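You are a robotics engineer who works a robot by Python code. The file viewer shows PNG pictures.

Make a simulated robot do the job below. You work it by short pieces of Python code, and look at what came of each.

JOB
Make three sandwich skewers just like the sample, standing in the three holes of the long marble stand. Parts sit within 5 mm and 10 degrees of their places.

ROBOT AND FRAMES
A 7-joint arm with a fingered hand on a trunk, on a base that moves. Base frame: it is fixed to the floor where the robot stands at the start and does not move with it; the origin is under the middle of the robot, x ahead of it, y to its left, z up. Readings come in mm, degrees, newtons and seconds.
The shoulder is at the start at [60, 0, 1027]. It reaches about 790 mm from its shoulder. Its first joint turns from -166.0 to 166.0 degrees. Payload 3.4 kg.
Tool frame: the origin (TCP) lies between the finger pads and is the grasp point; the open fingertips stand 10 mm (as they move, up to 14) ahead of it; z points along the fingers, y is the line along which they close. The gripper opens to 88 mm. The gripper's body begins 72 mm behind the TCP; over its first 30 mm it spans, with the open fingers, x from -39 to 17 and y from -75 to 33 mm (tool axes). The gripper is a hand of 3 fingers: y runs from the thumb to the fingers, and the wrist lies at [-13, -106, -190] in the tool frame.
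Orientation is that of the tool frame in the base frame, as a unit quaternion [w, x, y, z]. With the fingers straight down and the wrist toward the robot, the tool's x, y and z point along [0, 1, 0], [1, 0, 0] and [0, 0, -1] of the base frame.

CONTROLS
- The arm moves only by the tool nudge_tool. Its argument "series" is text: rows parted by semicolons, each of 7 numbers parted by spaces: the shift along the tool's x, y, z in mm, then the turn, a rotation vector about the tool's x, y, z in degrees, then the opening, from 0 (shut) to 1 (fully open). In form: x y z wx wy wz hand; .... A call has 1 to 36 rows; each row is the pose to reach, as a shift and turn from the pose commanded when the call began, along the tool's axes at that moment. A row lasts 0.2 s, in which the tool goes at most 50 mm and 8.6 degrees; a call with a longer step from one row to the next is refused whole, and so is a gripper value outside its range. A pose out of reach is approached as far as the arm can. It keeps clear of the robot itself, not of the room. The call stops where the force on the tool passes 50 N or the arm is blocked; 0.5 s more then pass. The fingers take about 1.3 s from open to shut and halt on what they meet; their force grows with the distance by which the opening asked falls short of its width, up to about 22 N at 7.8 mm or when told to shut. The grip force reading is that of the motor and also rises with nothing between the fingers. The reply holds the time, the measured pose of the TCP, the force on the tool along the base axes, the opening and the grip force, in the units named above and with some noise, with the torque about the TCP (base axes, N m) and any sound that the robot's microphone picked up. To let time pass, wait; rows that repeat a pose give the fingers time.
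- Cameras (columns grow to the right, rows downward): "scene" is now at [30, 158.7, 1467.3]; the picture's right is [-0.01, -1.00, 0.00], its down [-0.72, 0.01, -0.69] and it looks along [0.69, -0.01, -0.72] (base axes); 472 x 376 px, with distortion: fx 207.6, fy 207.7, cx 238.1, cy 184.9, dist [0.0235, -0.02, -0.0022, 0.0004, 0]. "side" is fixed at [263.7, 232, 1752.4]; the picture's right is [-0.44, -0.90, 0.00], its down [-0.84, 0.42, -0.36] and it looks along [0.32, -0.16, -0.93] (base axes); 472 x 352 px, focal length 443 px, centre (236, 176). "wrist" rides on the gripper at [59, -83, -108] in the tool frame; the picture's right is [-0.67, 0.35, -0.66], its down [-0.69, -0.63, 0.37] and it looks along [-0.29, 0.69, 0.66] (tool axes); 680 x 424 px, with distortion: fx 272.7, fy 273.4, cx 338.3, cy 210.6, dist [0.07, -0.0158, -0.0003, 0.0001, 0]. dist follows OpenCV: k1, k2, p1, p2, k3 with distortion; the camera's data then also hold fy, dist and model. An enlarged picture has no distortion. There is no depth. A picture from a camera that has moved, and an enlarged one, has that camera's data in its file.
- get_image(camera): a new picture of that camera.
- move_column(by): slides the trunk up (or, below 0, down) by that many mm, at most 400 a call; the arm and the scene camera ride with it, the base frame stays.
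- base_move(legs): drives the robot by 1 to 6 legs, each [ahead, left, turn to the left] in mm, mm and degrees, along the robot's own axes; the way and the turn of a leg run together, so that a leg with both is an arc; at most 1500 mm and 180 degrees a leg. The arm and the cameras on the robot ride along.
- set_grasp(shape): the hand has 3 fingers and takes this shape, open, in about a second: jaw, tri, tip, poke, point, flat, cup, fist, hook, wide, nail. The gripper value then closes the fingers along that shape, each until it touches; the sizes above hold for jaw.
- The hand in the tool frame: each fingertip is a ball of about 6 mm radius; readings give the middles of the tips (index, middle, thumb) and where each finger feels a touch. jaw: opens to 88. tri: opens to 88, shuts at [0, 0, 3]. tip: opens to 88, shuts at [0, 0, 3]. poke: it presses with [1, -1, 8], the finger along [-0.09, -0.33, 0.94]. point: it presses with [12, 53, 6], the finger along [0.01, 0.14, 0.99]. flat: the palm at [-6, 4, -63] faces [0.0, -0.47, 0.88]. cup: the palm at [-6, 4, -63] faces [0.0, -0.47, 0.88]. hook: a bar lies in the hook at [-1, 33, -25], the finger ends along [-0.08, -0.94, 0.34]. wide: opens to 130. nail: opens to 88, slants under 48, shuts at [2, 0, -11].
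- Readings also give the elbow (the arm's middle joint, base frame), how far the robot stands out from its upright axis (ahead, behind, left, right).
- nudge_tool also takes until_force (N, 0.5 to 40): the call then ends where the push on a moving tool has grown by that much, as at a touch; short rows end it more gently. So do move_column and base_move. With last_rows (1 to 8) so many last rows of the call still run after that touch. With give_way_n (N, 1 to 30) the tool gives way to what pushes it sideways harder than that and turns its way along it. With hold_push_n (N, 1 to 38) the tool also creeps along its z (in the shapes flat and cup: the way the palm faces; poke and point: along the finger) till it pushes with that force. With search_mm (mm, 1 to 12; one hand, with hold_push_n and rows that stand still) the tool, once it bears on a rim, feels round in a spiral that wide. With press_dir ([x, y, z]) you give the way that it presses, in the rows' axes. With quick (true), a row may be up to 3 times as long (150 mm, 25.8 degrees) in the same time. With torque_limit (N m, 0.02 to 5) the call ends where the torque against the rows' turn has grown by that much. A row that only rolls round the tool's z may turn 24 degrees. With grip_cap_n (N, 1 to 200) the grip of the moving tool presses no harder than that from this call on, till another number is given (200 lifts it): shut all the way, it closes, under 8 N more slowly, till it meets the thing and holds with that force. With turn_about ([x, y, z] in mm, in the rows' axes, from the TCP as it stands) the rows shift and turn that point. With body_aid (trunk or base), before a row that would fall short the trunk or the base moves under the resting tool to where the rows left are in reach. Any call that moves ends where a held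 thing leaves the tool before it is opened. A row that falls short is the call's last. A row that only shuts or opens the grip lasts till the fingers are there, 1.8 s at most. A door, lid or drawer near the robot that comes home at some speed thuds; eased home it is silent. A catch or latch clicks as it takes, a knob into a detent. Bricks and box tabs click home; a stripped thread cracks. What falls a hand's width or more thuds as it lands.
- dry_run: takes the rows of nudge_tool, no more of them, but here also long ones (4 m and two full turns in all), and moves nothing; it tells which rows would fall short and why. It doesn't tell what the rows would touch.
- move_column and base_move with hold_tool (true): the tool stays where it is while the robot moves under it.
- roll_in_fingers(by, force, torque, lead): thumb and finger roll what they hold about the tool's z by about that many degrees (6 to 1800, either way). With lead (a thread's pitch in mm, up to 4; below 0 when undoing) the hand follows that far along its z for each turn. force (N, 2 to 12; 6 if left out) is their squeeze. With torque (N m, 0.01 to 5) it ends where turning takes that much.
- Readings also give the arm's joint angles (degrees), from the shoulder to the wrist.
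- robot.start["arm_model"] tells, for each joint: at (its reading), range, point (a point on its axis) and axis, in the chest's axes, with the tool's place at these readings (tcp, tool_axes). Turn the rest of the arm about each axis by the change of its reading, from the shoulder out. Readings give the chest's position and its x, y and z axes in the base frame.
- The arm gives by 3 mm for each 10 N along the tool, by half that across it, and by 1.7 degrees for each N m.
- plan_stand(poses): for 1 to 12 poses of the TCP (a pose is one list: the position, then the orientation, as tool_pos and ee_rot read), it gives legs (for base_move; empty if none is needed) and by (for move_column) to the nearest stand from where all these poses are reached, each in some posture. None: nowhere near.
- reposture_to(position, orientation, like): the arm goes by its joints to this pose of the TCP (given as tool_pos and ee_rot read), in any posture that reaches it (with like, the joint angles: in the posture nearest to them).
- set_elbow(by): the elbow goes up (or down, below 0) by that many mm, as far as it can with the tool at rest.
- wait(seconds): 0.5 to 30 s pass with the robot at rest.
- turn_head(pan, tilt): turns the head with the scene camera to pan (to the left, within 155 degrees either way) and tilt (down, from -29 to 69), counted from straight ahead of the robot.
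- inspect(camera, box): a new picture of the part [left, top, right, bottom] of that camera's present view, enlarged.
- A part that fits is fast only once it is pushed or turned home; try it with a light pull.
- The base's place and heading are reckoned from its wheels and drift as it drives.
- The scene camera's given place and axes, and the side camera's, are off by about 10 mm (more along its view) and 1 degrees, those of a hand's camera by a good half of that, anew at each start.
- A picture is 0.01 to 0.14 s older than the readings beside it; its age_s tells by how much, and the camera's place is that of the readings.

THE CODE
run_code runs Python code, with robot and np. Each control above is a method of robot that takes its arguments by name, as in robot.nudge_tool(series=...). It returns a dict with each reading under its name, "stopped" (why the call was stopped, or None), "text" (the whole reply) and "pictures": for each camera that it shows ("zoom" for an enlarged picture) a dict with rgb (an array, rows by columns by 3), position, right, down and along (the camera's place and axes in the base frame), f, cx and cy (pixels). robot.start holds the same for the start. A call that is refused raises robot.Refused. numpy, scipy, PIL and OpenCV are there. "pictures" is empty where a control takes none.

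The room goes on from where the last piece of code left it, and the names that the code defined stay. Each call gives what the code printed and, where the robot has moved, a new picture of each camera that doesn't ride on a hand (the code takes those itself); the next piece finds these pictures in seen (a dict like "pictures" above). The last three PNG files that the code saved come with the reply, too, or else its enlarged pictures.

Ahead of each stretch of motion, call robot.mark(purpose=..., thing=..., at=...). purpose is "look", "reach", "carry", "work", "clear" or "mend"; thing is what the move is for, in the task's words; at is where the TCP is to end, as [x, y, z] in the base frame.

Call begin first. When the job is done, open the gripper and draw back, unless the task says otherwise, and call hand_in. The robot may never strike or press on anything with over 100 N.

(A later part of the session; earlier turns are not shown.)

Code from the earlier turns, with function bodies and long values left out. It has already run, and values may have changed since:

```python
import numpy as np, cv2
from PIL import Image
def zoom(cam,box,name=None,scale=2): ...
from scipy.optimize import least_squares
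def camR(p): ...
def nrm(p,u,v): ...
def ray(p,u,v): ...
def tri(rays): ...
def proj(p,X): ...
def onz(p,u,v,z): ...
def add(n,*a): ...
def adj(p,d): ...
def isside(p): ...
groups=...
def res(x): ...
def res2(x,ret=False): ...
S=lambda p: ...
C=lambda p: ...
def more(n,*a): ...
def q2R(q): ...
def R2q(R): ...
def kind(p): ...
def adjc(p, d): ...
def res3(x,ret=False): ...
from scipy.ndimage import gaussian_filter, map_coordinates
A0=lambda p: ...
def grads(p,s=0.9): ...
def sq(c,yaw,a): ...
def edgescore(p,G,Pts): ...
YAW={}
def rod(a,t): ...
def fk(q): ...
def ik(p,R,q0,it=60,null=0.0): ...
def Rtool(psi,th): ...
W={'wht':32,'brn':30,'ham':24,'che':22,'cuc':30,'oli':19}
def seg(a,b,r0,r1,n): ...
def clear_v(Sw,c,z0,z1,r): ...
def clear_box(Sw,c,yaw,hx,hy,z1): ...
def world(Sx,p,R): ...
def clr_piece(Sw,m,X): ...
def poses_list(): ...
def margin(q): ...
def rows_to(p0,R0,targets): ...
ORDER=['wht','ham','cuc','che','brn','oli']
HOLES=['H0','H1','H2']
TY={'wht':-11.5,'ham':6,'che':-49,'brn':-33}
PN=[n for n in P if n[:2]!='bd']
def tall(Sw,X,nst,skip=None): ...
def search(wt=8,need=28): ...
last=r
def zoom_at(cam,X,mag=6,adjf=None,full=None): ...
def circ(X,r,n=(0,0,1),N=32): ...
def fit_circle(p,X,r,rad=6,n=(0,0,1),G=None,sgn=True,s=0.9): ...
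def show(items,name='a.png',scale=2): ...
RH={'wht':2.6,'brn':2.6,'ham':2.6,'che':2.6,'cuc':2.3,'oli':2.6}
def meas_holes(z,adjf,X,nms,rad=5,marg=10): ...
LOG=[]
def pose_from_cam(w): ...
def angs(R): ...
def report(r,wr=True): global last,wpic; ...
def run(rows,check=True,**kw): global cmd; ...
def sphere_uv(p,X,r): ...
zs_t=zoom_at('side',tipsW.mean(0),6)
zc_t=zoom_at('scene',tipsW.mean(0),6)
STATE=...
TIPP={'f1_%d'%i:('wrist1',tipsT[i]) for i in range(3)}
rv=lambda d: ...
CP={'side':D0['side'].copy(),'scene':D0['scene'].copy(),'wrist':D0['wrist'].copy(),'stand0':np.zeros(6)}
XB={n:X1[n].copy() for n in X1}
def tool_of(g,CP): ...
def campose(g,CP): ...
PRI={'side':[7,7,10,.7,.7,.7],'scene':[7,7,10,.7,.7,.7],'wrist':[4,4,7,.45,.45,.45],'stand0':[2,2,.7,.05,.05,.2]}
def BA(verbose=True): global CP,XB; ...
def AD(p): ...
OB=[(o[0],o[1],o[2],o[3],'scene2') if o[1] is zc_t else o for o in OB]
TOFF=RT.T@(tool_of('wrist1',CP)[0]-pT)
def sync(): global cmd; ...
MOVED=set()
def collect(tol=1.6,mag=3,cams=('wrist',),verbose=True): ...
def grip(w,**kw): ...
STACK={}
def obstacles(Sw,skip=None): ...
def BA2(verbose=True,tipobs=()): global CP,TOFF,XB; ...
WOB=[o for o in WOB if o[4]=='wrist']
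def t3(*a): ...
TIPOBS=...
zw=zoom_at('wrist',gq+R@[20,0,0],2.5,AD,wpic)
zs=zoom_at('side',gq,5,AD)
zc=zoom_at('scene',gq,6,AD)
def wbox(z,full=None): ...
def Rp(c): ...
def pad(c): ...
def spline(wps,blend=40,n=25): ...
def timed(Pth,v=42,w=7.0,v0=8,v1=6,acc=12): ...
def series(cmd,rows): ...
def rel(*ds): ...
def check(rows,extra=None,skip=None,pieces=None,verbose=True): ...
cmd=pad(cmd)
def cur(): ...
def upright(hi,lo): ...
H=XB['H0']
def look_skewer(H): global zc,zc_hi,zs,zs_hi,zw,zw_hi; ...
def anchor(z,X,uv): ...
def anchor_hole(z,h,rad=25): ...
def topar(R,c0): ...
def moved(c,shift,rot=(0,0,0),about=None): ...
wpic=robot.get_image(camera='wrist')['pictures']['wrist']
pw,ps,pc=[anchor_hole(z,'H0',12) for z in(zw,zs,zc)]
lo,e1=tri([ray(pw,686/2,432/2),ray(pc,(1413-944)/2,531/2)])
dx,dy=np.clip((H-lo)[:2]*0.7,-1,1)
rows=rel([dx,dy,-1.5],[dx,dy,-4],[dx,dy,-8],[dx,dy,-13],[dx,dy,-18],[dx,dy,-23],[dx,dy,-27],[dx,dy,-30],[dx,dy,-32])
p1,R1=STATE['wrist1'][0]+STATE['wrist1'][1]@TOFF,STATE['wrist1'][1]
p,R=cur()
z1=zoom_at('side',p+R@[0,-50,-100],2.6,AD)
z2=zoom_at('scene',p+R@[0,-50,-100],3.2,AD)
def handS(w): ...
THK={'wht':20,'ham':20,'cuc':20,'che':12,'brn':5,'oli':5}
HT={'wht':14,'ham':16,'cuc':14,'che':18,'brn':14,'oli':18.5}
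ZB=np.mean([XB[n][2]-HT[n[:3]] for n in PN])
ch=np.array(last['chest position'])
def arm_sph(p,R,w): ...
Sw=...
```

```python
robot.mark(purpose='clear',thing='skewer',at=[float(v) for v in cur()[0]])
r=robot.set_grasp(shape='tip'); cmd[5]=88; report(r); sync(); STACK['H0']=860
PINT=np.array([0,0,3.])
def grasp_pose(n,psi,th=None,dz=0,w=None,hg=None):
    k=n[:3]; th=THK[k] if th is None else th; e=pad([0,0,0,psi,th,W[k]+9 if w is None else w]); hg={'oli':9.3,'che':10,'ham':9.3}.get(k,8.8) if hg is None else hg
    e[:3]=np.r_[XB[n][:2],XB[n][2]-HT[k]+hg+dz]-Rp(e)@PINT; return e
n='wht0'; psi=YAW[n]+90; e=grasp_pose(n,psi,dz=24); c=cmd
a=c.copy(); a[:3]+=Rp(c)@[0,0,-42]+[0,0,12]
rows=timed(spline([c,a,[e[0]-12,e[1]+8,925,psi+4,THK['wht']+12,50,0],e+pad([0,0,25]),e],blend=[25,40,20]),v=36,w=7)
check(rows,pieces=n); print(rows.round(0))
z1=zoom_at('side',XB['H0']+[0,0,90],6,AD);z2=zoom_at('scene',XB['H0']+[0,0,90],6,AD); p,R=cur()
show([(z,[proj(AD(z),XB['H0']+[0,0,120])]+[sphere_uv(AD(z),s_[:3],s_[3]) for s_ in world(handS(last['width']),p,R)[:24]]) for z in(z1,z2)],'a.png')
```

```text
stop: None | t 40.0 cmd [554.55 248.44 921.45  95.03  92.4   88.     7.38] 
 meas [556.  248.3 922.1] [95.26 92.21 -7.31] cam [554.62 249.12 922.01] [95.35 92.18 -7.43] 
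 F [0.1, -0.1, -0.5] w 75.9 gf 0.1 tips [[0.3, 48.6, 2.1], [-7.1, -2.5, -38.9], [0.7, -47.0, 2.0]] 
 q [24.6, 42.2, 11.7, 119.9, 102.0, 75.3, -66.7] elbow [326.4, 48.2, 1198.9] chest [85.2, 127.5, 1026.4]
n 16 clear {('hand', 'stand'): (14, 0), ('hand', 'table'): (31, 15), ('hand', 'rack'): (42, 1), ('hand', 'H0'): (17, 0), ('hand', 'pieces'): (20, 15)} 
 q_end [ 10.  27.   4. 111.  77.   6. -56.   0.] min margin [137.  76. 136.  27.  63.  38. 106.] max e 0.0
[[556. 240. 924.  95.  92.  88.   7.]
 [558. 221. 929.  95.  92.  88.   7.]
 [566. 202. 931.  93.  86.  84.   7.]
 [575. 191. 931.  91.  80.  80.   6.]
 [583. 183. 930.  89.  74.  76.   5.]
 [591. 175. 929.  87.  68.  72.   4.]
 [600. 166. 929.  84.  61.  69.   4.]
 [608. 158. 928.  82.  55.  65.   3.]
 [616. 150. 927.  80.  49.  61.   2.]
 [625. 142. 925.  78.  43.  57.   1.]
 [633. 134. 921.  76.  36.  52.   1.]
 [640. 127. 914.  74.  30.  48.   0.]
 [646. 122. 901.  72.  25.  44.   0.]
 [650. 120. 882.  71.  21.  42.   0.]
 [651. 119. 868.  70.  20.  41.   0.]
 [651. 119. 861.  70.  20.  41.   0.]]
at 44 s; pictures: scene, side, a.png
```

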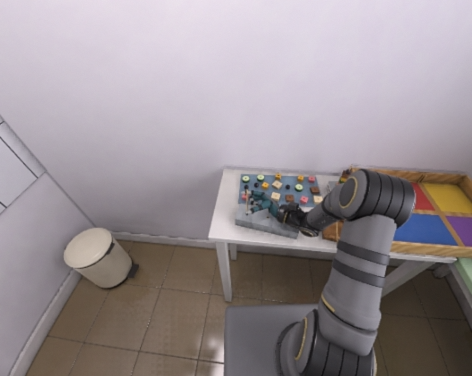

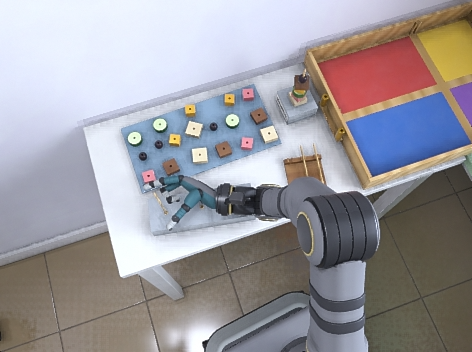

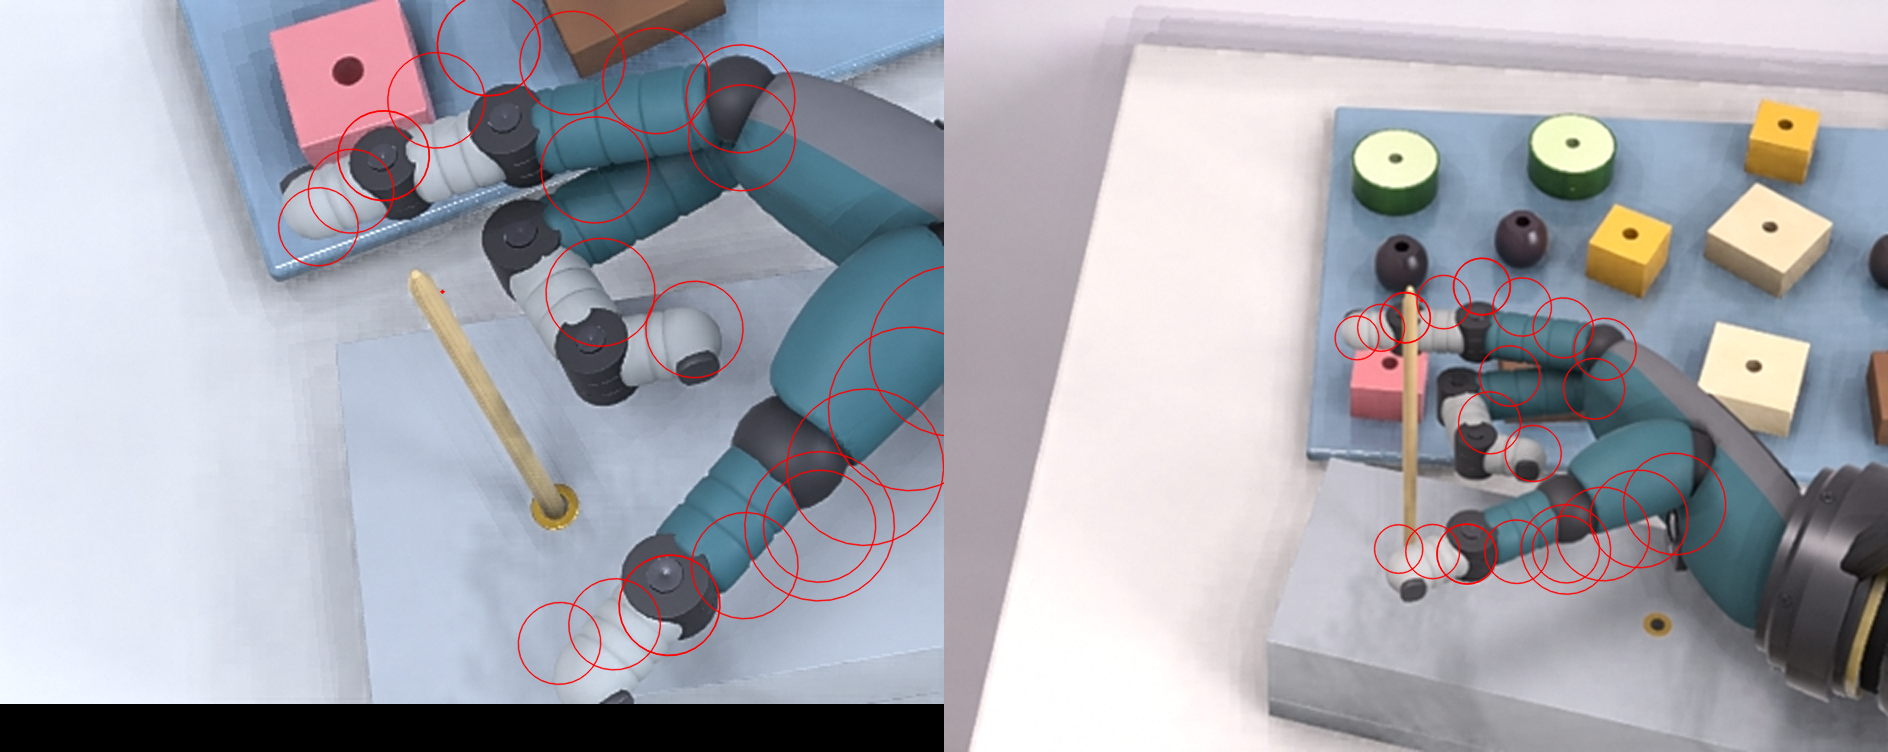

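```python
robot.mark(purpose='reach',thing='white bread',at=[float(v) for v in grasp_pose(n,psi)[:3]])
run(rows)
def look_hand(X=None,mag=8,wm=3,extra=()):
    global zs,zc,zw
    p,R=cur(); tp=[p+R@np.array(last['fingertips'][i]) for i in(0,2)]; c=(tp[0]+tp[1])/2 if X is None else X
    zs=zoom_at('side',c,mag,AD); zc=zoom_at('scene',c,mag,AD); zw=zoom_at('wrist',c,wm,AD,wpic)
    mk=lambda z:[sphere_uv(AD(z),t,6) for t in tp]+[(proj(AD(z),x),(0,0,255)) for x in extra]
    show([(zs,mk(zs)),(zc,mk(zc))],'a.png',1); a=np.array(Image.open('a.png')); show([(zw,mk(zw))],'a.png',1); b=np.array(Image.open('a.png'))
    Image.fromarray(np.hstack([np.pad(a,((0,b.shape[0]-a.shape[0]),(0,0),(0,0))),b])).save('a.png')
look_hand(extra=[XB[n]]); o=collect()
```

```text
stop: None | t 48.6 cmd [650.69 119.45 861.32  70.24  20.    41.     0.  ] 
 meas [650.1 119.2 861.6] [70.07 20.01 -0.04] cam [649.6  119.87 861.02] [70.01 20.15 -0.04] 
 F [0.8, -0.4, 0.0] w 40.2 gf 0.1 tips [[0.1, 26.0, 3.6], [-7.9, -3.0, -39.1], [1.2, -27.1, 2.4]] 
 q [10.8, 27.2, 4.9, 110.9, 77.5, 5.7, -56.0] elbow [292.1, 101.6, 1243.6] chest [85.2, 127.6, 1026.4]
  >> joints allow a turn about the tool's z of: [0.0, 0.0]
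landmarks {'w:cuc1': [-1.1, -0.1], 'w:che0': [-1.2, 0.2], 'w:oli1': [-1.5, 0.1], 'w:wht1': [-0.6, 0.6], 'w:che1': [-0.5, 0.2], 'w:ham1': [0.2, 1.5], 'w:wht0': [-1.0, 1.0]}
at 49 s; pictures: scene, side, a.png
```

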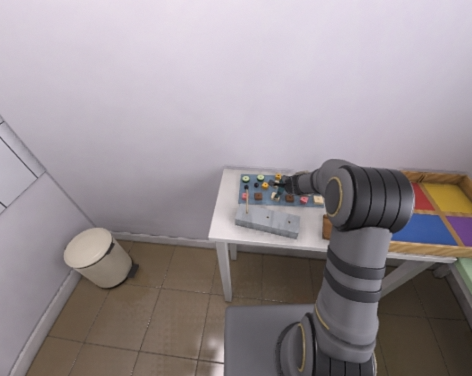

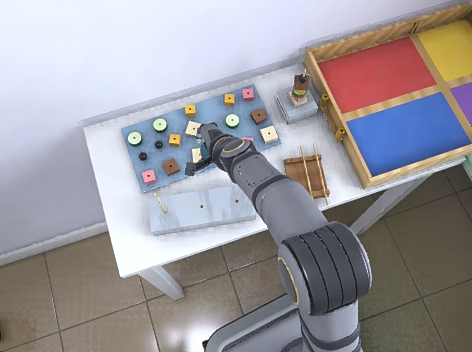

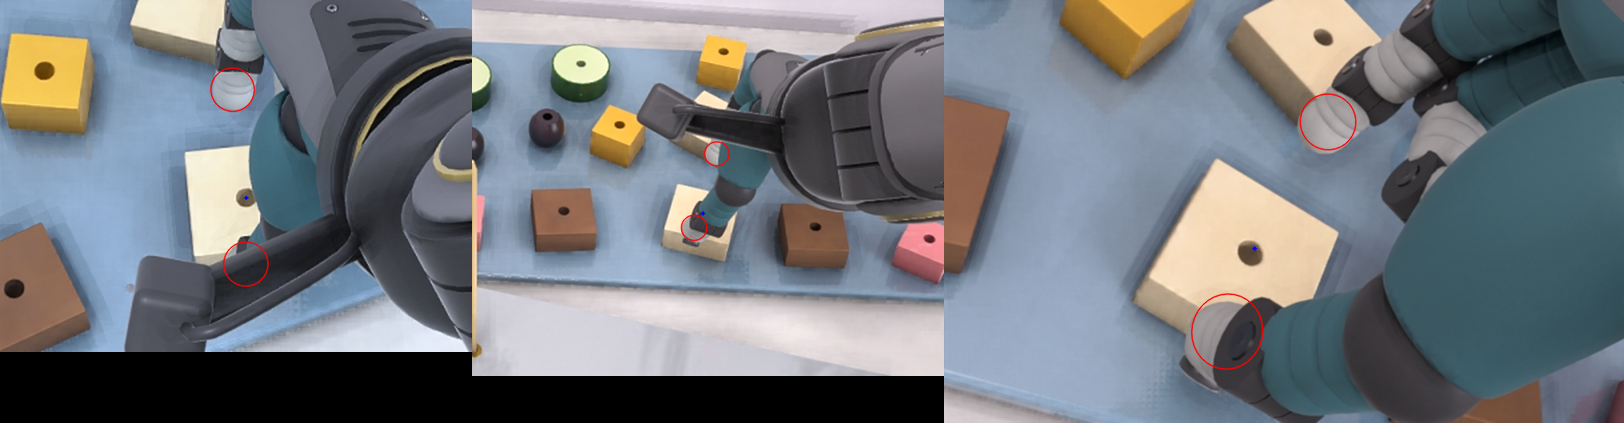

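```python
WCOR={}
key=lambda p: tuple(np.round(p['position'],1))
def AD(p):
    k=kind(p); q=adjc(p,CP[k])
    if k=='wrist' and key(p) in WCOR:
        d=WCOR[key(p)]; c=pose_from_cam(p)[0]; Q=rv(d[3:]); R=Q@camR(q); q['position']=c+Q@(q['position']-c)+d[:3]; q['right'],q['down'],q['along']=R.T
    return q
WS=np.array([.9,.9,.9,.1,.1,.1])
def BA3(verbose=True):
    global CP,XB,TOFF
    ALL=[(o[0],o[1],o[2],o[3],o[4] in('scene0','wrist0')) for o in OB if not o[0].startswith('f')]+[(o[0],o[1],o[2],(0.6 if o[0][:3]=='oli' else 0.3)*1.5,False) for o in WOB]
    pn=sorted({o[0] for o in ALL});pi={n:i for i,n in enumerate(pn)}; ck=['side','scene','wrist','stand0']
    TP=[(o[1],o[2],STATE['wrist1'][0],STATE['wrist1'][1],TIPP[o[0]][1]) for o in OB if o[0].startswith('f')]+list(TIPOBS)
    wk=sorted({key(o[1]) for o in ALL if kind(o[1])=='wrist'}); wi={k:i+1 for i,k in enumerate(wk)}; wc=np.zeros((len(wk)+1,3))
    for o in ALL:
        if kind(o[1])=='wrist': wc[wi[key(o[1])]]=pose_from_cam(o[1])[0]
    ip=np.array([pi[o[0]] for o in ALL]);ik_=np.array([ck.index(kind(o[1])) for o in ALL]);s0=np.array([o[4] for o in ALL]);iw=np.array([wi[key(o[1])] if kind(o[1])=='wrist' else 0 for o in ALL])
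    xy=np.array([nrm(o[1],*o[2])[:2] for o in ALL]);wt=np.array([o[1]['f']/o[3] for o in ALL])[:,None];Pn=np.array([o[1]['position'] for o in ALL]);Rn=np.array([camR(o[1]) for o in ALL])
    tk=np.array([ck.index(kind(t[0])) for t in TP]);txy=np.array([nrm(t[0],*t[1])[:2] for t in TP]);tP=np.array([t[0]['position'] for t in TP]);tR=np.array([camR(t[0]) for t in TP]);tp=np.array([t[2]+t[3]@t[4] for t in TP]);tRt=np.array([t[3] for t in TP])
    tw=np.array([0 if kind(t[0])=='wrist' else int(np.argmin(np.linalg.norm(wc-t[2],axis=1))) for t in TP])
    offs=np.array([R.T@(np.array(r['tool_pos'])-p) for c,r,p,R in LOG])
    grp=[[pi[n] for n in g if n in pi] for g in groups]; gsig=[0.6 if g[0][:2] in('H0','st','bd','rk','sa') else 0.3 for g in groups]; nw=6*len(wk)
    def cam(C_,k,Pn,Rn,X):
        D=np.array([C_[a][:3] for a in ck[:3]]);Q=rv(np.array([C_[a][3:] for a in ck[:3]]))
        return np.einsum('ni,nij->nj',np.einsum('ni,nij->nj',X-Pn,Rn)-D[k],Q[k])
    def f(x,parts=False):
        C_={k:x[6*i:6*i+6] for i,k in enumerate(ck)};to=x[24:27];Wd=np.vstack([np.zeros(6),x[27:27+nw].reshape(-1,6)]);X=x[27+nw:].reshape(-1,3); Y=X[ip].copy(); QW=rv(Wd[:,3:])
        d=C_['stand0'];c0=np.array([0,0,1000.]);Y[s0]=(Y[s0]-d[:3]-c0)@rv(d[3:])+c0
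        Y=np.einsum('ni,nij->nj',Y-Wd[iw,:3]-wc[iw],QW[iw])+wc[iw]
        c=cam(C_,ik_,Pn,Rn,Y); e=(c[:,:2]/c[:,2:]-xy)*wt
        ct=cam(C_,tk,tP,tR,tp+tRt@to+Wd[tw,:3]); et=(ct[:,:2]-txy*ct[:,2:])/0.6
        r=[e.ravel(),et.ravel(),((offs-to)/1.0).ravel(),to/0.5,(Wd[1:]/WS).ravel()]+[C_[k]/PRI[k] for k in ck]+[(X[g,2]-X[g,2].mean())/s_ for g,s_ in zip(grp,gsig)]
        return (e,et) if parts else np.concatenate(r)
    x0=np.r_[np.concatenate([CP[k] for k in ck]),TOFF,np.concatenate([WCOR.get(k,np.zeros(6)) for k in wk]),np.array([XB[n] for n in pn]).ravel()]
    s=least_squares(f,x0,loss='soft_l1',x_scale='jac',max_nfev=40); x=s.x; CP={k:x[6*i:6*i+6] for i,k in enumerate(ck)};TOFF=x[24:27];XB.update(dict(zip(pn,x[27+nw:].reshape(-1,3)))); WCOR.update(dict(zip(wk,x[27:27+nw].reshape(-1,6)))); e,et=f(x,True)
    if verbose:
        print('cost',round(s.cost,1),len(ALL),{k:round(float(np.sqrt((e[ik_==i]**2).mean())),2) for i,k in enumerate(ck[:3])},'tips rms',np.sqrt((et**2).mean()).round(2)); print(CP,TOFF); print(np.array([WCOR[k] for k in wk]))
        print('bad',[(o[0],kind(o[1]),ee.round(1).tolist()) for o,ee in zip(ALL,e) if np.abs(ee).max()>3.5])
        print({n:XB[n].round(1).tolist() for n in('H0','H1','H2','ham2','cuc0','s1n')})
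def refine(o=None,tol=2.8):
    k=key(wpic); WCOR.pop(k,None)
    if o is None: o=collect(tol=tol,verbose=False)
    if not o: print('no landmarks'); return
    def f(d):
        WCOR[k]=d; return np.r_[np.concatenate([(proj(AD(z),XB[n])[0]-uv)/(1.0 if n[:3]=='oli' else 0.6) for n,z,uv,_,_ in o]),d/WS]
    s=least_squares(f,np.zeros(6),loss='soft_l1'); r=f(s.x); print('refine',len(o),'landmarks',s.x,'rms',np.sqrt((r[:-6]**2).mean()).round(2))
def cur():
    p,R=pose_from_cam(wpic); k=key(wpic)
    if k in WCOR: d=WCOR[k]; return p+R@TOFF+d[:3],rv(d[3:])@R
    return (p+R@TOFF+np.array(last['tool_pos']))/2,R
BA3(); print(cur()[0],last['tool_pos'])
```

```text
cost 61.3 249 {'side': 0.39, 'scene': 0.45, 'wrist': 0.35} tips rms 0.78
{'side': array([ 2.35, -1.24,  1.83, -0.3 ,  0.34,  0.01]), 'scene': array([ 4.08,  6.84, -5.66,  0.21,  0.04,  0.61]), 'wrist': array([ -3.82,  -3.95, -11.62,   0.57,   0.04,  -0.48]), 'stand0': array([-0.71, -0.4 ,  0.  ,  0.  , -0.03, -0.02])} [0.38 0.15 0.28]
[[ 0.26 -0.21 -0.3   0.01 -0.    0.02]
 [-0.28  0.55 -0.3   0.02  0.03  0.07]
 [ 0.13  0.01  0.04  0.03  0.01  0.02]
 [-0.91 -0.08  0.49 -0.02 -0.08 -0.09]
 [-0.08  0.3   0.61  0.02  0.04 -0.  ]
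 [ 1.08 -0.43 -0.41 -0.03  0.03  0.03]]
bad []
{'H0': [555.1, 241.3, 860.2], 'H1': [533.1, 169.5, 860.3], 'H2': [511.1, 97.7, 860.4], 'ham2': [742.7, -47.6, 842.1], 'cuc0': [754.5, 235.9, 840.3], 's1n': [429.7, -45.7, 838.1]}
[650.97 119.81 860.48] [650.1, 119.2, 861.6]
at 49 s; pictures: none, as the robot has not moved
```

```python
sync(); e=grasp_pose(n,psi); d=e-cmd; print(d)
rows=np.array([cmd+d*np.array([a,a,b,a,a,a,a]) for a,b in((.5,.15),(.9,.45),(1,.75),(1,.93),(1,1))])
run(rows)
print('at',cur()[0]-e[:3])
grip(0,grip_cap_n=4); MOVED.add(n)
look_hand(extra=[XB[n]])
```

```text
[ -0.22   0.08 -22.83   0.     0.     0.     0.  ]
stop: None | t 50.1 cmd [650.75 119.89 837.64  70.24  20.    41.     0.  ] 
 meas [649.6 119.  837.2] [70.07 20.01 -0.04] cam [649.77 120.48 838.34] [69.98 20.13 -0.04] 
 F [-0.9, 0.2, 0.7] w 40.4 gf 0.0 tips [[0.1, 26.0, 3.6], [-7.9, -3.0, -39.1], [1.2, -27.1, 2.4]] 
 q [8.0, 30.6, 1.6, 110.8, 108.1, 7.2, -86.0] elbow [306.4, 104.4, 1233.8] chest [85.3, 127.7, 1026.3]
  >> joints allow a turn about the tool's z of: [130.0, -140.0]
at [-0.92  0.04  0.06]
stop: None | t 51.6 cmd [650.75 119.89 837.64  70.24  20.     0.     0.  ] 
 meas [649.7 118.9 837.3] [70.07 20.01 -0.04] cam [649.79 120.32 838.47] [69.96 20.12 -0.02] 
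 F [-1.0, 0.1, 1.1] w 23.9 gf 3.4 tips [[0.0, 18.6, 4.1], [-6.8, -2.9, -45.6], [0.3, -21.8, 2.5]] 
 q [8.0, 30.6, 1.6, 110.8, 108.2, 7.2, -86.0] elbow [306.4, 104.4, 1233.8] chest [85.2, 127.6, 1026.3]
  >> mean force: [-0.01, -0.32, -0.21]
  >> touch: [[0.3, 15.9, 3.9], -, [0.4, -16.2, 3.0]]
  >> joints allow a turn about the tool's z of: [130.0, -140.0]
at 52 s; pictures: scene, side, a.png
```

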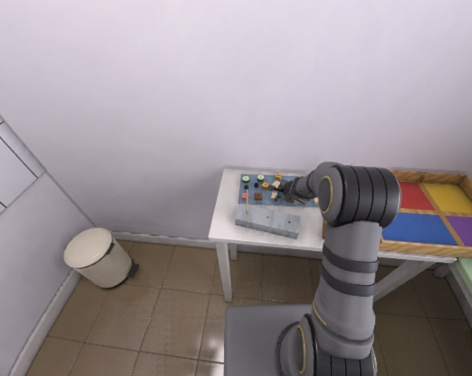

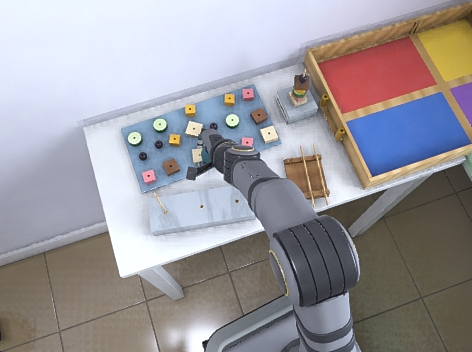

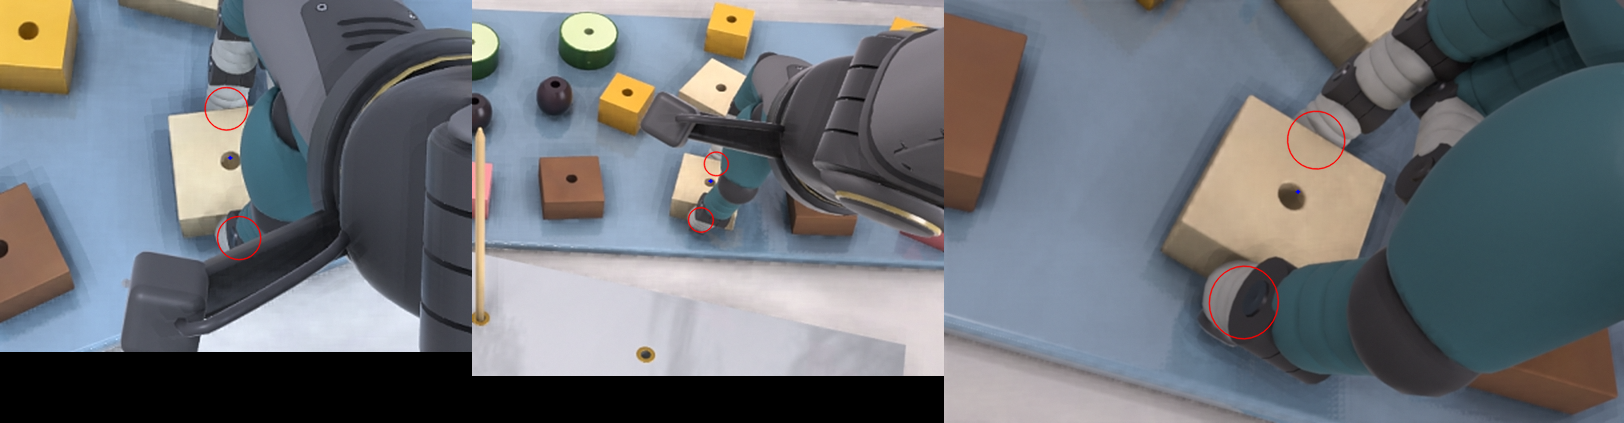

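```python
def gsample(G,q,nn):
    q=q-0.5; return np.stack([map_coordinates(G[0][k],[q[...,1],q[...,0]],order=1)*nn[...,0]+map_coordinates(G[1][k],[q[...,1],q[...,0]],order=1)*nn[...,1] for k in range(3)],-1)
def sk_outline(p,T,u,L=22):
    # outline of a pointed end at T; u points from the shaft to the tip
    pts=np.vstack([circ(T,0.75,u,24),circ(T-u*5,2.0,u,32),circ(T-u*L*2.2,2.0,u,32)]); uv=proj(p,pts).astype(np.float32); h=cv2.convexHull(uv)[:,0].astype(float)
    h=np.vstack([h,h[:1]]); s=np.r_[0,np.cumsum(np.linalg.norm(np.diff(h,axis=0),axis=1))]; t=np.arange(0,s[-1],0.8); Q=np.stack([np.interp(t,s,h[:,k]) for k in(0,1)],1)
    tg=np.roll(Q,-1,0)-np.roll(Q,1,0); nn=np.stack([tg[:,1],-tg[:,0]],1); nn/=np.linalg.norm(nn,axis=1)[:,None]
    a,b=proj(p,np.array([T,T-u*L])); ax=(b-a)/np.linalg.norm(b-a); al=(Q-a)@ax; keep=al<np.linalg.norm(b-a)
    w=np.where(np.abs(nn@ax)>0.15,4.,1.); return Q[keep],nn[keep],w[keep]
def fit_tip2d(z,T,u,rad_mm=6,p=None,L=22):
    p=p or AD(z); G=grads(z,1.0); Q,nn,w=sk_outline(p,T,u,L); px=z['f']/((T-p['position'])@p['along']); d=np.zeros(2)
    im=gaussian_filter(z['rgb'].astype(float),(1,1,0)); c0=proj(p,T)[0]; a_,b_=proj(p,np.array([T-u*2,T-u*L])); axp=a_+np.linspace(0,1,8)[:,None]*(b_-a_)
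    def sc(D):
        g=np.linalg.norm(gsample(G,Q[None]+D[:,None],nn[None]),axis=-1); s=(np.sqrt(np.minimum(g,25))*w).sum(1)/w.sum()
        q=axp[None]+D[:,None]-.5; col=np.stack([map_coordinates(im[...,k],[q[...,1],q[...,0]],order=1) for k in range(3)],-1)+1
        wood=((col[...,0]>col[...,2]*1.13)&(col[...,1]>col[...,0]*.68)&(col[...,1]<col[...,0]*1.0)&(col[...,2]>col[...,0]*.35)).mean(1); return s+1.0*wood
    for R_,stp in((rad_mm*px,max(0.7,px*0.2)),(1.5,0.15)):
        g=np.arange(-R_,R_+1e-6,stp); D=np.stack(np.meshgrid(g,g),-1).reshape(-1,2)+d; v=sc(D); d=D[v.argmax()]
    return c0+d,v.max(),Q+d
TIP={}
def find_tip(h,cams=('side','scene'),zfix=True,rad=7):
    T=TIP.get(h,XB[h]+[0,0,TIPH]); base=XB[h]-[0,0,13]; zz={c:zoom_at(c,T,6,AD,wpic if c=='wrist' else None) for c in cams}; its=[]
    for it in range(2):
        u=(T-base)/np.linalg.norm(T-base); res={c:fit_tip2d(z,T,u,rad if it==0 else 1.5) for c,z in zz.items()}
        each={c:onz(AD(zz[c]),*res[c][0],XB[h][2]+TIPH) for c in cams}
        T=np.mean(list(each.values()),0) if zfix else tri([ray(AD(zz[c]),*res[c][0]) for c in cams])[0]
    print('tip',h,T-XB[h],{c:((each[c]-XB[h])[:2].round(2).tolist(),round(res[c][1],1)) for c in cams}); TIP[h]=T
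    return [crop(zz[c],res[c][0],[res[c][2]],50) for c in cams]
def crop(z,c,marks,half=60,size=330):
    s=size/(2*half); M=np.array([[s,0,-(c[0]-half)*s+0.5*s-0.5],[0,s,-(c[1]-half)*s+0.5*s-0.5]]); im=cv2.warpAffine(z['rgb'],M,(size,size),flags=cv2.INTER_CUBIC)
    for m in marks:
        m,col=(m if isinstance(m,tuple) else (m,(255,0,0)))
        for q in np.atleast_2d(m):
            x,y=np.round((q-np.array(c)+half)*s-0.5).astype(int)
            if 1<=x<size-1 and 1<=y<size-1:
                if len(np.atleast_2d(m))==1: im[y-1:y+2,x-1:x+2]=col
                else: im[y:y+2,x:x+2]=col
    return im
def sheet(ims,name='a.png'): Image.fromarray(np.hstack(ims)).save(name)
TIPH=120.
ims=find_tip('H0',zfix=False)
# model of a held piece: origin at the top hole's centre, z up
def model(k,view):
    h=HT[k];a=W[k]/2;Pts=[];Tg=[];Wt=[]
    def line(p0,p1,n,w=1):
        p0,p1=np.array(p0,float),np.array(p1,float)
        for t in np.linspace(.08,.92,n): Pts.append(p0+(p1-p0)*t);Tg.append(p1-p0);Wt.append(w)
    def ring(r,z,n,w=1,cond=None):
        for t in np.arange(n)*2*np.pi/n:
            if cond is None or cond(np.array([np.cos(t),np.sin(t),0])): Pts.append(np.array([r*np.cos(t),r*np.sin(t),z]));Tg.append(np.array([-np.sin(t),np.cos(t),0]));Wt.append(w)
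    ring(RH[k],0,24,1.5)
    if k in TY:
        C_=np.array([[a,a,0],[-a,a,0],[-a,-a,0],[a,-a,0]]); vis=[((C_[i]+C_[(i+1)%4])/2)@view>a*0.08 for i in range(4)]
        for i in range(4):
            line(C_[i],C_[(i+1)%4],14,0.6 if vis[i] else 1)
            if vis[i]: line(C_[i]-[0,0,h],C_[(i+1)%4]-[0,0,h],12)
            if vis[i]!=vis[i-1]: line(C_[i],C_[i]-[0,0,h],6)
    elif k=='cuc':
        ring(a,0,48,1,lambda r:r@view<0.); ring(a-0.5,0,48,.6,lambda r:r@view>0.1); ring(a,-h,48,1,lambda r:r@view>0.1)
        s_=np.cross(view,[0,0,1]);s_/=np.linalg.norm(s_)
        for sg in(1,-1): line(sg*a*s_,sg*a*s_-[0,0,h],6)
    else:
        S_=np.array([OLI[0],OLI[0],OLI[1]]); v=view/S_; v/=np.linalg.norm(v); Cc=circ(np.zeros(3),1,v,48)*S_; T_=np.roll(Cc,-1,0)-np.roll(Cc,1,0)
        for c_,t_ in zip(Cc,T_):
            if abs(c_[2])<h/2: Pts.append(c_-[0,0,h/2]);Tg.append(t_);Wt.append(1)
    Tg=np.array(Tg); return np.array(Pts),Tg/np.linalg.norm(Tg,axis=1)[:,None],np.array(Wt)
OLI=(9.3,11.)
def fit_piece(k,X,Rm,views,prior=(2.5,6.),rng=(2.0,1.0,0.5)):
    Gs=[grads(z,1.0) for z,p in views]; x=np.zeros(6)
    for rmm in rng:
        R=rv(x[3:])@Rm; Xc=X+x[:3]; data=[]
        for (z,p),G in zip(views,Gs):
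            v=R.T@(p['position']-Xc); v/=np.linalg.norm(v); Pts,Tg,Wt=model(k,v); Pw=Pts@R.T+Xc; uv=proj(p,Pw); tg=proj(p,Pw+0.1*Tg@R.T)-uv; nn=np.stack([tg[:,1],-tg[:,0]],1); nn/=np.linalg.norm(nn,axis=1)[:,None]
            px=z['f']/((Xc-p['position'])@p['along']); t=np.arange(-rmm*px,rmm*px+.01,0.25); g=np.linalg.norm(gsample(G,uv[:,None]+t[None,:,None]*nn[:,None],nn[:,None]),axis=-1)
            gw=np.sqrt(g)*np.exp(-0.5*(t/(rmm*px*1.2))**2); i=gw.argmax(1); ok=(g[np.arange(len(i)),i]>4)&(i>0)&(i<len(t)-1); data.append((p,Pts[ok],(uv+t[i][:,None]*nn)[ok],nn[ok],Wt[ok],px))
        def f(x):
            R=rv(x[3:])@Rm; return np.concatenate([((proj(p,Pts@R.T+X+x[:3])-q)*nn).sum(1)/max(0.5,0.12*px)*Wt for p,Pts,q,nn,Wt,px in data if len(Pts)]+[x[:3]/prior[0],x[3:]/prior[1]])
        s=least_squares(f,x,loss='cauchy'); x=s.x
    r=f(x); R=rv(x[3:])@Rm; Xc=X+x[:3]; outs=[]
    for z,p in views:
        v=R.T@(p['position']-Xc); v/=np.linalg.norm(v); outs.append(proj(p,model(k,v)[0]@R.T+Xc))
    return Xc,R,outs,(np.abs(r[:-6])<1.5).mean()
def tilt(R): return np.degrees(np.arcsin(R[:2,2])).round(1),round(float(np.degrees(np.arctan2(R[1,0],R[0,0]))),1)
refine(); p,R=cur(); zw=zoom_at('wrist',XB[n],4,AD,wpic)
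Xp,Rpc,outs,inl=fit_piece('wht',XB[n],rv([0,0,YAW[n]]),[(zw,AD(zw))]); print(Xp-XB[n],tilt(Rpc),inl)
HELD=dict(n=n,k='wht',X=R.T@(Xp-p),R=R.T@Rpc); print(HELD['X'])
sheet(ims+[crop(zw,proj(AD(zw),Xp)[0],[outs[0]],190)])
```

```text
tip H0 [  2.88   2.95 122.96] {'side': ([3.99, 2.89], np.float64(5.3)), 'scene': ([5.68, 2.84], np.float64(6.0))}
refine 9 landmarks [ 0.8  -1.19 -0.68 -0.02  0.06  0.02] rms 0.42
[ 0.05 -0.13 -1.43] (array([0.6, 2.8]), -19.6) 0.7956989247311828
[ 1.48 -0.17 -0.46]
at 52 s; pictures: a.png
```

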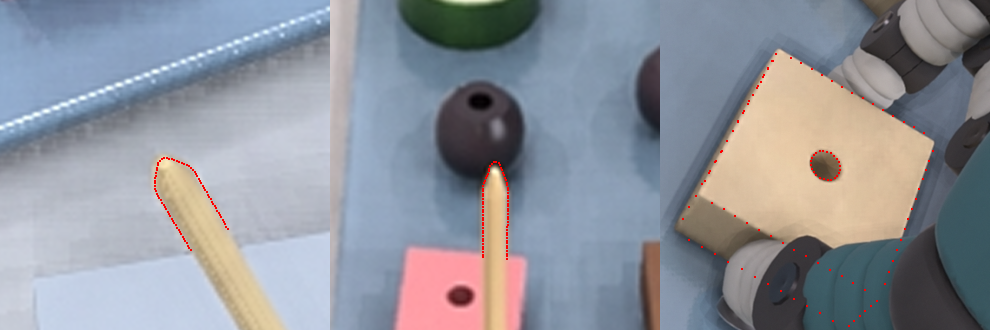

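```python
def fit_tip2d(z,T,u,rad_mm=6,p=None,L=22):
    p=p or AD(z); G=grads(z,0.7); Q,nn,w=sk_outline(p,T,u,L); px=z['f']/((T-p['position'])@p['along']); d=np.zeros(2)
    im=gaussian_filter(z['rgb'].astype(float),(1,1,0)); c0=proj(p,T)[0]; a_,b_=proj(p,np.array([T-u*2,T-u*L])); axp=a_+np.linspace(0,1,8)[:,None]*(b_-a_)
    ax=(b_-a_)/np.linalg.norm(b_-a_); w=np.where(np.abs(nn@ax)>0.6,12.,np.where(np.abs(nn@ax)>0.15,3.,1.))
    def sc(D,fine):
        g=np.linalg.norm(gsample(G,Q[None]+D[:,None],nn[None]),axis=-1)
        if fine: return (g/(g.max(0)+4)*w).sum(1)/w.sum()*6
        s=(np.sqrt(np.minimum(g,25))*w).sum(1)/w.sum()
        q=axp[None]+D[:,None]-.5; col=np.stack([map_coordinates(im[...,k],[q[...,1],q[...,0]],order=1) for k in range(3)],-1)+1
        wood=((col[...,0]>col[...,2]*1.13)&(col[...,1]>col[...,0]*.68)&(col[...,1]<col[...,0]*1.0)&(col[...,2]>col[...,0]*.35)).mean(1); return s+1.0*wood
    for R_,stp,fine in((rad_mm*px,max(0.7,px*0.2),0),(max(2.2,0.6*px),max(0.15,px*.03),1)):
        g=np.arange(-R_,R_+1e-6,stp); D=np.stack(np.meshgrid(g,g),-1).reshape(-1,2)+d; v=sc(D,fine); d=D[v.argmax()]
    return c0+d,v.max(),Q+d
_crop=crop
ims=find_tip('H0',zfix=False)
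T=TIP['H0']; out=[]
for c in('side','scene'):
    z=zoom_at(c,T,6,AD); u=(T-XB['H0']+[0,0,13]);u/=np.linalg.norm(u); r_=fit_tip2d(z,T,u,2); out.append(crop(z,r_[0]+[2,8],[r_[2],r_[0]],22,600))
sheet(out)
```

```text
tip H0 [  3.88   3.   120.57] {'side': ([4.09, 2.98], np.float64(4.2)), 'scene': ([4.42, 2.99], np.float64(4.7))}
at 52 s; pictures: a.png
```

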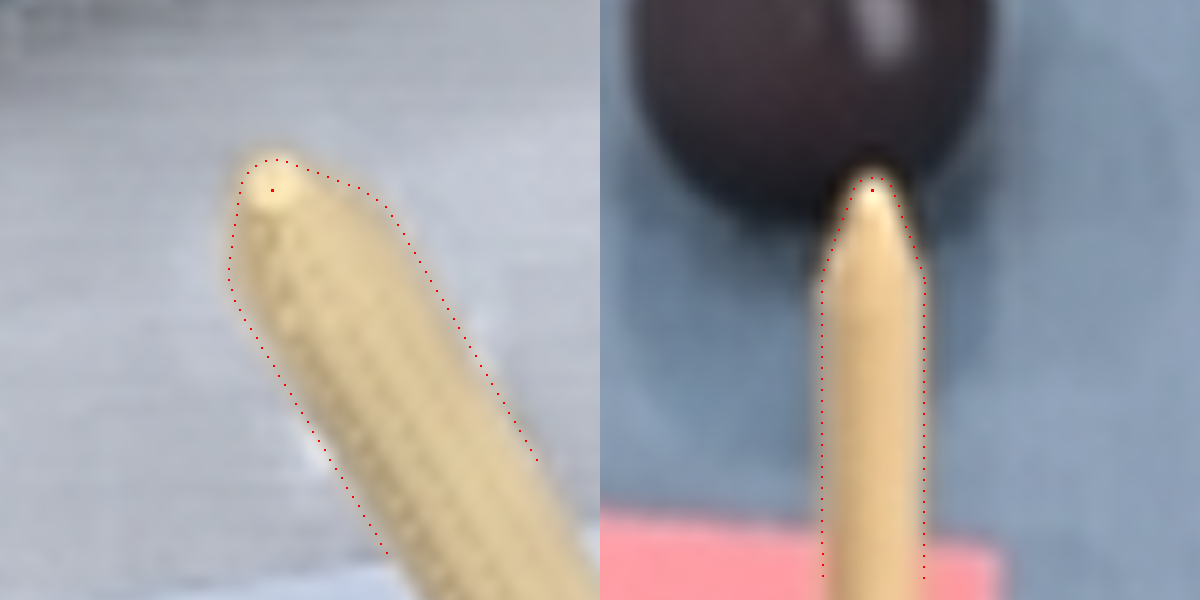

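```python
TIPH=120.3
def note_held(n):
    global HELD
    k=n[:3]; p,R=cur(); z=zoom_at('wrist',XB[n],5,AD,wpic); c,sc=fit_circle(AD(z),XB[n],RH[k],30); X=onz(AD(z),*c,XB[n][2]); 
    HELD=dict(n=n,k=k,X=R.T@(X-p),R=R.T@rv([0,0,YAW.get(n,0)])); print('held',HELD['X'],'moved by',(X-XB[n])[:2],'score',round(sc,1))
    return crop(z,c,[c],150)
def held_sph():
    k=HELD['k']; a=W[k]/2-6; h=HT[k]; pts=[[x,y,-h+6] for x in(-a,0,a) for y in(-a,0,a)] if k in TY else [[0,0,-h+6]]+[[a*np.cos(t),a*np.sin(t),-h+6] for t in np.arange(8)*np.pi/4]
    return np.c_[np.array(pts)@HELD['R'].T+HELD['X'],np.full(len(pts),6.5)]
def hover_pose(h,psi,gap=7):
    e=cmd.copy(); e[3]=psi; e[:3]=TIP[h]+[0,0,gap+HT[HELD['k']]]-Rp(e)@HELD['X']; return e
def carry_rows(h,psi,lift=45,via=None,gap=7):
    c=cmd.copy(); e=hover_pose(h,psi,gap); d=e[:2]-c[:2]; L=np.linalg.norm(d); a=c+pad([0,0,lift]); b=e.copy(); b[:2]-=d/L*min(55,L*.5); b[2]+=14; b[3]=c[3]+(psi-c[3])*0.85
    wps=[c,a]+([b] if via is None else [pad(v) for v in via])+[e+pad([0,0,14]),e]
    return timed(spline(wps,blend=[28]+[50]*(len(wps)-4)+[12]),v=40,w=7,v0=6,acc=10)
im=note_held(n); sync(); ims=find_tip('H0'); h='H0'
rows=carry_rows(h,78.5); check(rows,held_sph(),pieces=n)
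robot.mark(purpose='carry',thing='white bread',at=[float(XB[h][0]),float(XB[h][1]),872.])
run(rows)
def look_hover(h):
    global MEAS
    refine(); p,R=cur(); k=HELD['k']; X=p+R@HELD['X']; Rm=R@HELD['R']
    zw=zoom_at('wrist',X,4,AD,wpic); zs=zoom_at('side',X,6,AD); zc=zoom_at('scene',X,6,AD); ims=[]; est={}
    for nm,z,rad in(('wrist',zw,22),('side',zs,8),('scene',zc,5)):
        c,sc=fit_circle(AD(z),X,RH[k],rad,n=Rm[:,2]); est[nm]=(onz(AD(z),*c,X[2]),sc,c)
    Xf,Rf,outs,inl=fit_piece(k,est['wrist'][0],Rm,[(zw,AD(zw))],prior=(0.7,5))
    print('top hole - tip:',{a:((b[0]-TIP[h])[:2].round(2).tolist(),round(b[1],1)) for a,b in est.items()},'pred',(X-TIP[h]).round(2),'tilt',tilt(Rf),'inl',round(inl,2))
    pxs=lambda z:z['f']/((X-z['position'])@z['along'])
    sheet([crop(zw,est['wrist'][2],[outs[0],(est['wrist'][2],(0,255,0)),(proj(AD(zw),TIP[h]),(0,0,255))],36*pxs(zw),400)]+[crop(z,est[nm][2],[(est[nm][2],(0,255,0)),(proj(AD(z),TIP[h]),(0,0,255))],36*pxs(z),400) for nm,z in(('side',zs),('scene',zc))])
    MEAS=(est,Rf,X)
look_hover(h)
```

```text
held [ 2.12 -1.37 -1.74] moved by [-1.02  0.43] score 6.8
tip H0 [  4.01   2.95 120.3 ] {'side': ([3.97, 2.96], np.float64(4.2)), 'scene': ([4.06, 2.94], np.float64(4.8))}
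n 11 clear {('hand', 'table'): (11, 0), ('hand', 'H0'): (11, 10), ('hand', 'pieces'): (16, 0), ('held', 'table'): (8, 0), ('held', 'H0'): (5, 10), ('held', 'pieces'): (22, 0)} 
 q_end [-36.  -6. -23. 123.  -5.  21.  34.   0.] min margin [128.  78. 117.  24.  63.  91.  91.] max e 0.0
stop: None | t 55.3 cmd [560.21 242.62 999.16  78.5   20.     0.     0.  ] 
 meas [559.1 242.2 999.5] [78.46 19.73  0.05] cam [ 559.71  240.96 1000.24] [78.46 19.77  0.09] 
 F [0.2, -0.1, -0.2] w 24.0 gf 3.5 tips [[0.0, 18.6, 4.1], [-6.2, -3.8, -46.0], [0.3, -21.8, 2.5]] 
 q [-33.8, -5.2, -21.2, 122.9, -4.2, 20.6, 33.5] elbow [159.2, 120.0, 1289.0] chest [84.9, 127.8, 1026.7]
  >> touch: [[0.3, 16.4, 4.7], -, [-0.2, -15.8, 3.0]]
  >> joints allow a turn about the tool's z of: [160.0, 0.0]
refine 9 landmarks [-0.03  1.39 -0.38  0.02 -0.05 -0.01] rms 0.46
top hole - tip: {'wrist': ([-0.19, 0.33], np.float64(9.2)), 'side': ([-0.09, 0.77], np.float64(4.6)), 'scene': ([0.17, 1.12], np.float64(5.3))} pred [-0.29  0.15 21.54] tilt (array([0.5, 0.3]), -10.8) inl 0.93
at 55 s; pictures: scene, side, a.png
```

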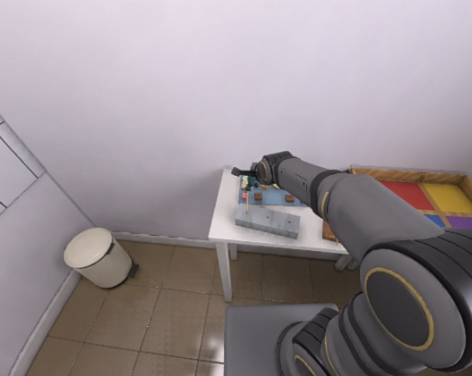

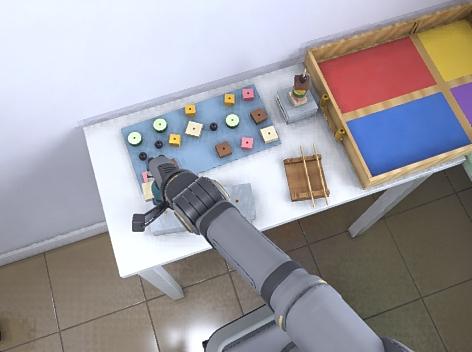

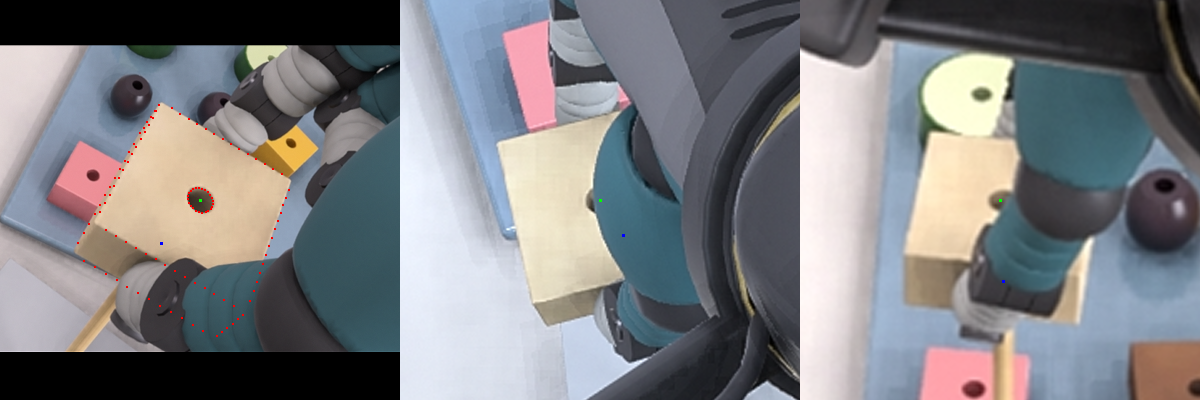

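```python
est,Rf,X=MEAS
zs=zoom_at('side',X,6,AD); zc=zoom_at('scene',X,6,AD)
Xf,Rf2,outs,inl=fit_piece('wht',X,Rf,[(zs,AD(zs)),(zc,AD(zc))],prior=(1,.5)); print('outline in fixed cams',Xf-TIP[h],inl)
sync(); dx,dy=0.1,-0.5
run(rel([dx,dy,-2],[dx,dy,-5],[dx,dy,-8],[dx,dy,-12],[dx,dy,-18],[dx,dy,-25]),until_force=2)
look_hover(h)
```

```text
outline in fixed cams [-0.2   0.47 21.67] 0.9254658385093167
stop: None | t 57.1 cmd [560.02 242.26 974.71  78.5   20.     0.     0.  ] 
 meas [559.2 242.1 975. ] [78.43 19.75  0.21] cam [559.08 241.46 975.36] [78.52 19.89  0.13] 
 F [0.2, 0.6, -1.2] w 24.0 gf 4.3 tips [[0.0, 18.6, 4.1], [-6.2, -3.8, -46.0], [0.3, -21.8, 2.5]] 
 q [-33.9, -2.8, -21.8, 125.4, -1.6, 15.7, 31.2] elbow [167.8, 126.7, 1289.5] chest [84.9, 127.8, 1026.7]
  >> touch: [[0.3, 16.2, 3.4], -, [-0.7, -16.9, 3.5]]
  >> joints allow a turn about the tool's z of: [0.0, 0.0]
refine 8 landmarks [ 0.52  0.04  0.03 -0.03 -0.06 -0.05] rms 0.28
top hole - tip: {'wrist': ([-0.24, -0.58], np.float64(7.6)), 'side': ([-0.04, 0.06], np.float64(5.3)), 'scene': ([0.16, 0.24], np.float64(4.5))} pred [-0.38 -0.7  -2.92] tilt (array([0.2, 0.3]), -10.9) inl 0.81
at 57 s; pictures: scene, side, a.png
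```

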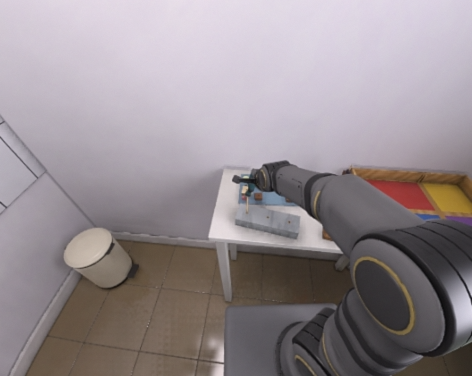

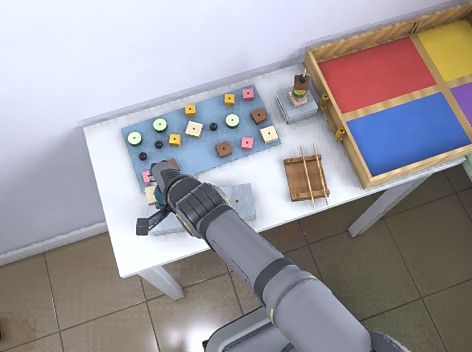

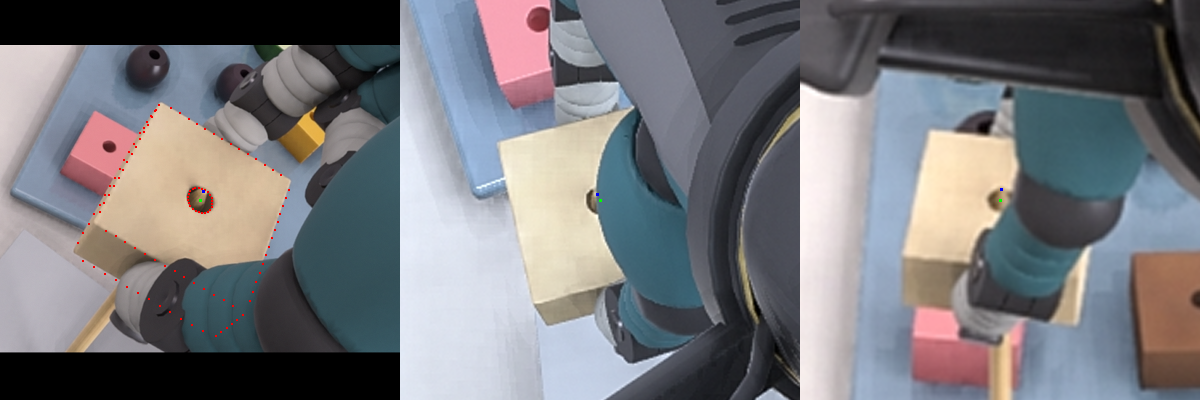

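```python
def seat_z(h): return XB[h][2]+sum(HT[k] for k in ORDER[:ORDER.index(HELD['k'])])
def slide_rows(h,X,gap=0.6,v=14):
    # X: the top hole's centre now
    c=cmd.copy(); dz=seat_z(h)+gap+HT[HELD['k']]-X[2]; dxy=XB[h][:2]-X[:2]; a=c+pad([*dxy,max(dz*0.6,-40)]); e=c+pad([*dxy,dz])
    return timed(spline([c,a,e],blend=15),v=v,v0=6,v1=3,acc=5)
est,Rf,X=MEAS; sync(); X=np.r_[X[:2]+[0.15,0.3],X[2]]
rows=slide_rows(h,X); check(rows,skip=h,pieces=n)
run(rows,until_force=3)
def look_seat(h):
    p,R=cur(); X=p+R@HELD['X']; print('top - seat',(X-np.r_[XB[h][:2],seat_z(h)+HT[HELD['k']]]).round(2))
    zw=zoom_at('wrist',X+[0,0,25],2,AD,wpic); zs=zoom_at('side',X+[0,0,40],6,AD); zc=zoom_at('scene',X+[0,0,40],6,AD)
    Image.fromarray(np.hstack([np.pad(z['rgb'],((0,424-z['rgb'].shape[0]),(0,0),(0,0))) for z in(zs,zc,zw)])).save('a.png')
look_seat(h)
```

```text
n 10 clear {('hand', 'stand'): (2, 9), ('hand', 'table'): (42, 9)} 
 q_end [ 13.  12.  26. 132.  35.  -6.  -8.   0.] min margin [130.  81. 121.  15. 124. 100. 141.] max e 0.0
stop: None | t 61.7 cmd [556.05 239.37 872.47  78.5   20.     0.     0.  ] 
 meas [556.5 237.6 872. ] [78.46 19.73  0.05] cam [557.21 238.47 871.12] [78.31 19.81  0.23] 
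 F [-0.2, 0.2, 0.9] w 24.1 gf 4.1 tips [[-0.7, 18.3, 2.5], [-6.2, -3.8, -46.0], [0.3, -21.8, 2.5]] 
 q [18.6, 13.3, 31.1, 131.8, 43.0, -6.7, -17.2] elbow [234.3, 114.8, 1273.3] chest [85.1, 127.8, 1026.3]
  >> touch: [[-1.3, 15.2, 2.7], -, [-0.3, -17.2, 2.9]]
  >> joints allow a turn about the tool's z of: [0.0, 0.0]
top - seat [ 0.78 -1.42 -0.38]
at 62 s; pictures: scene, side, a.png
```

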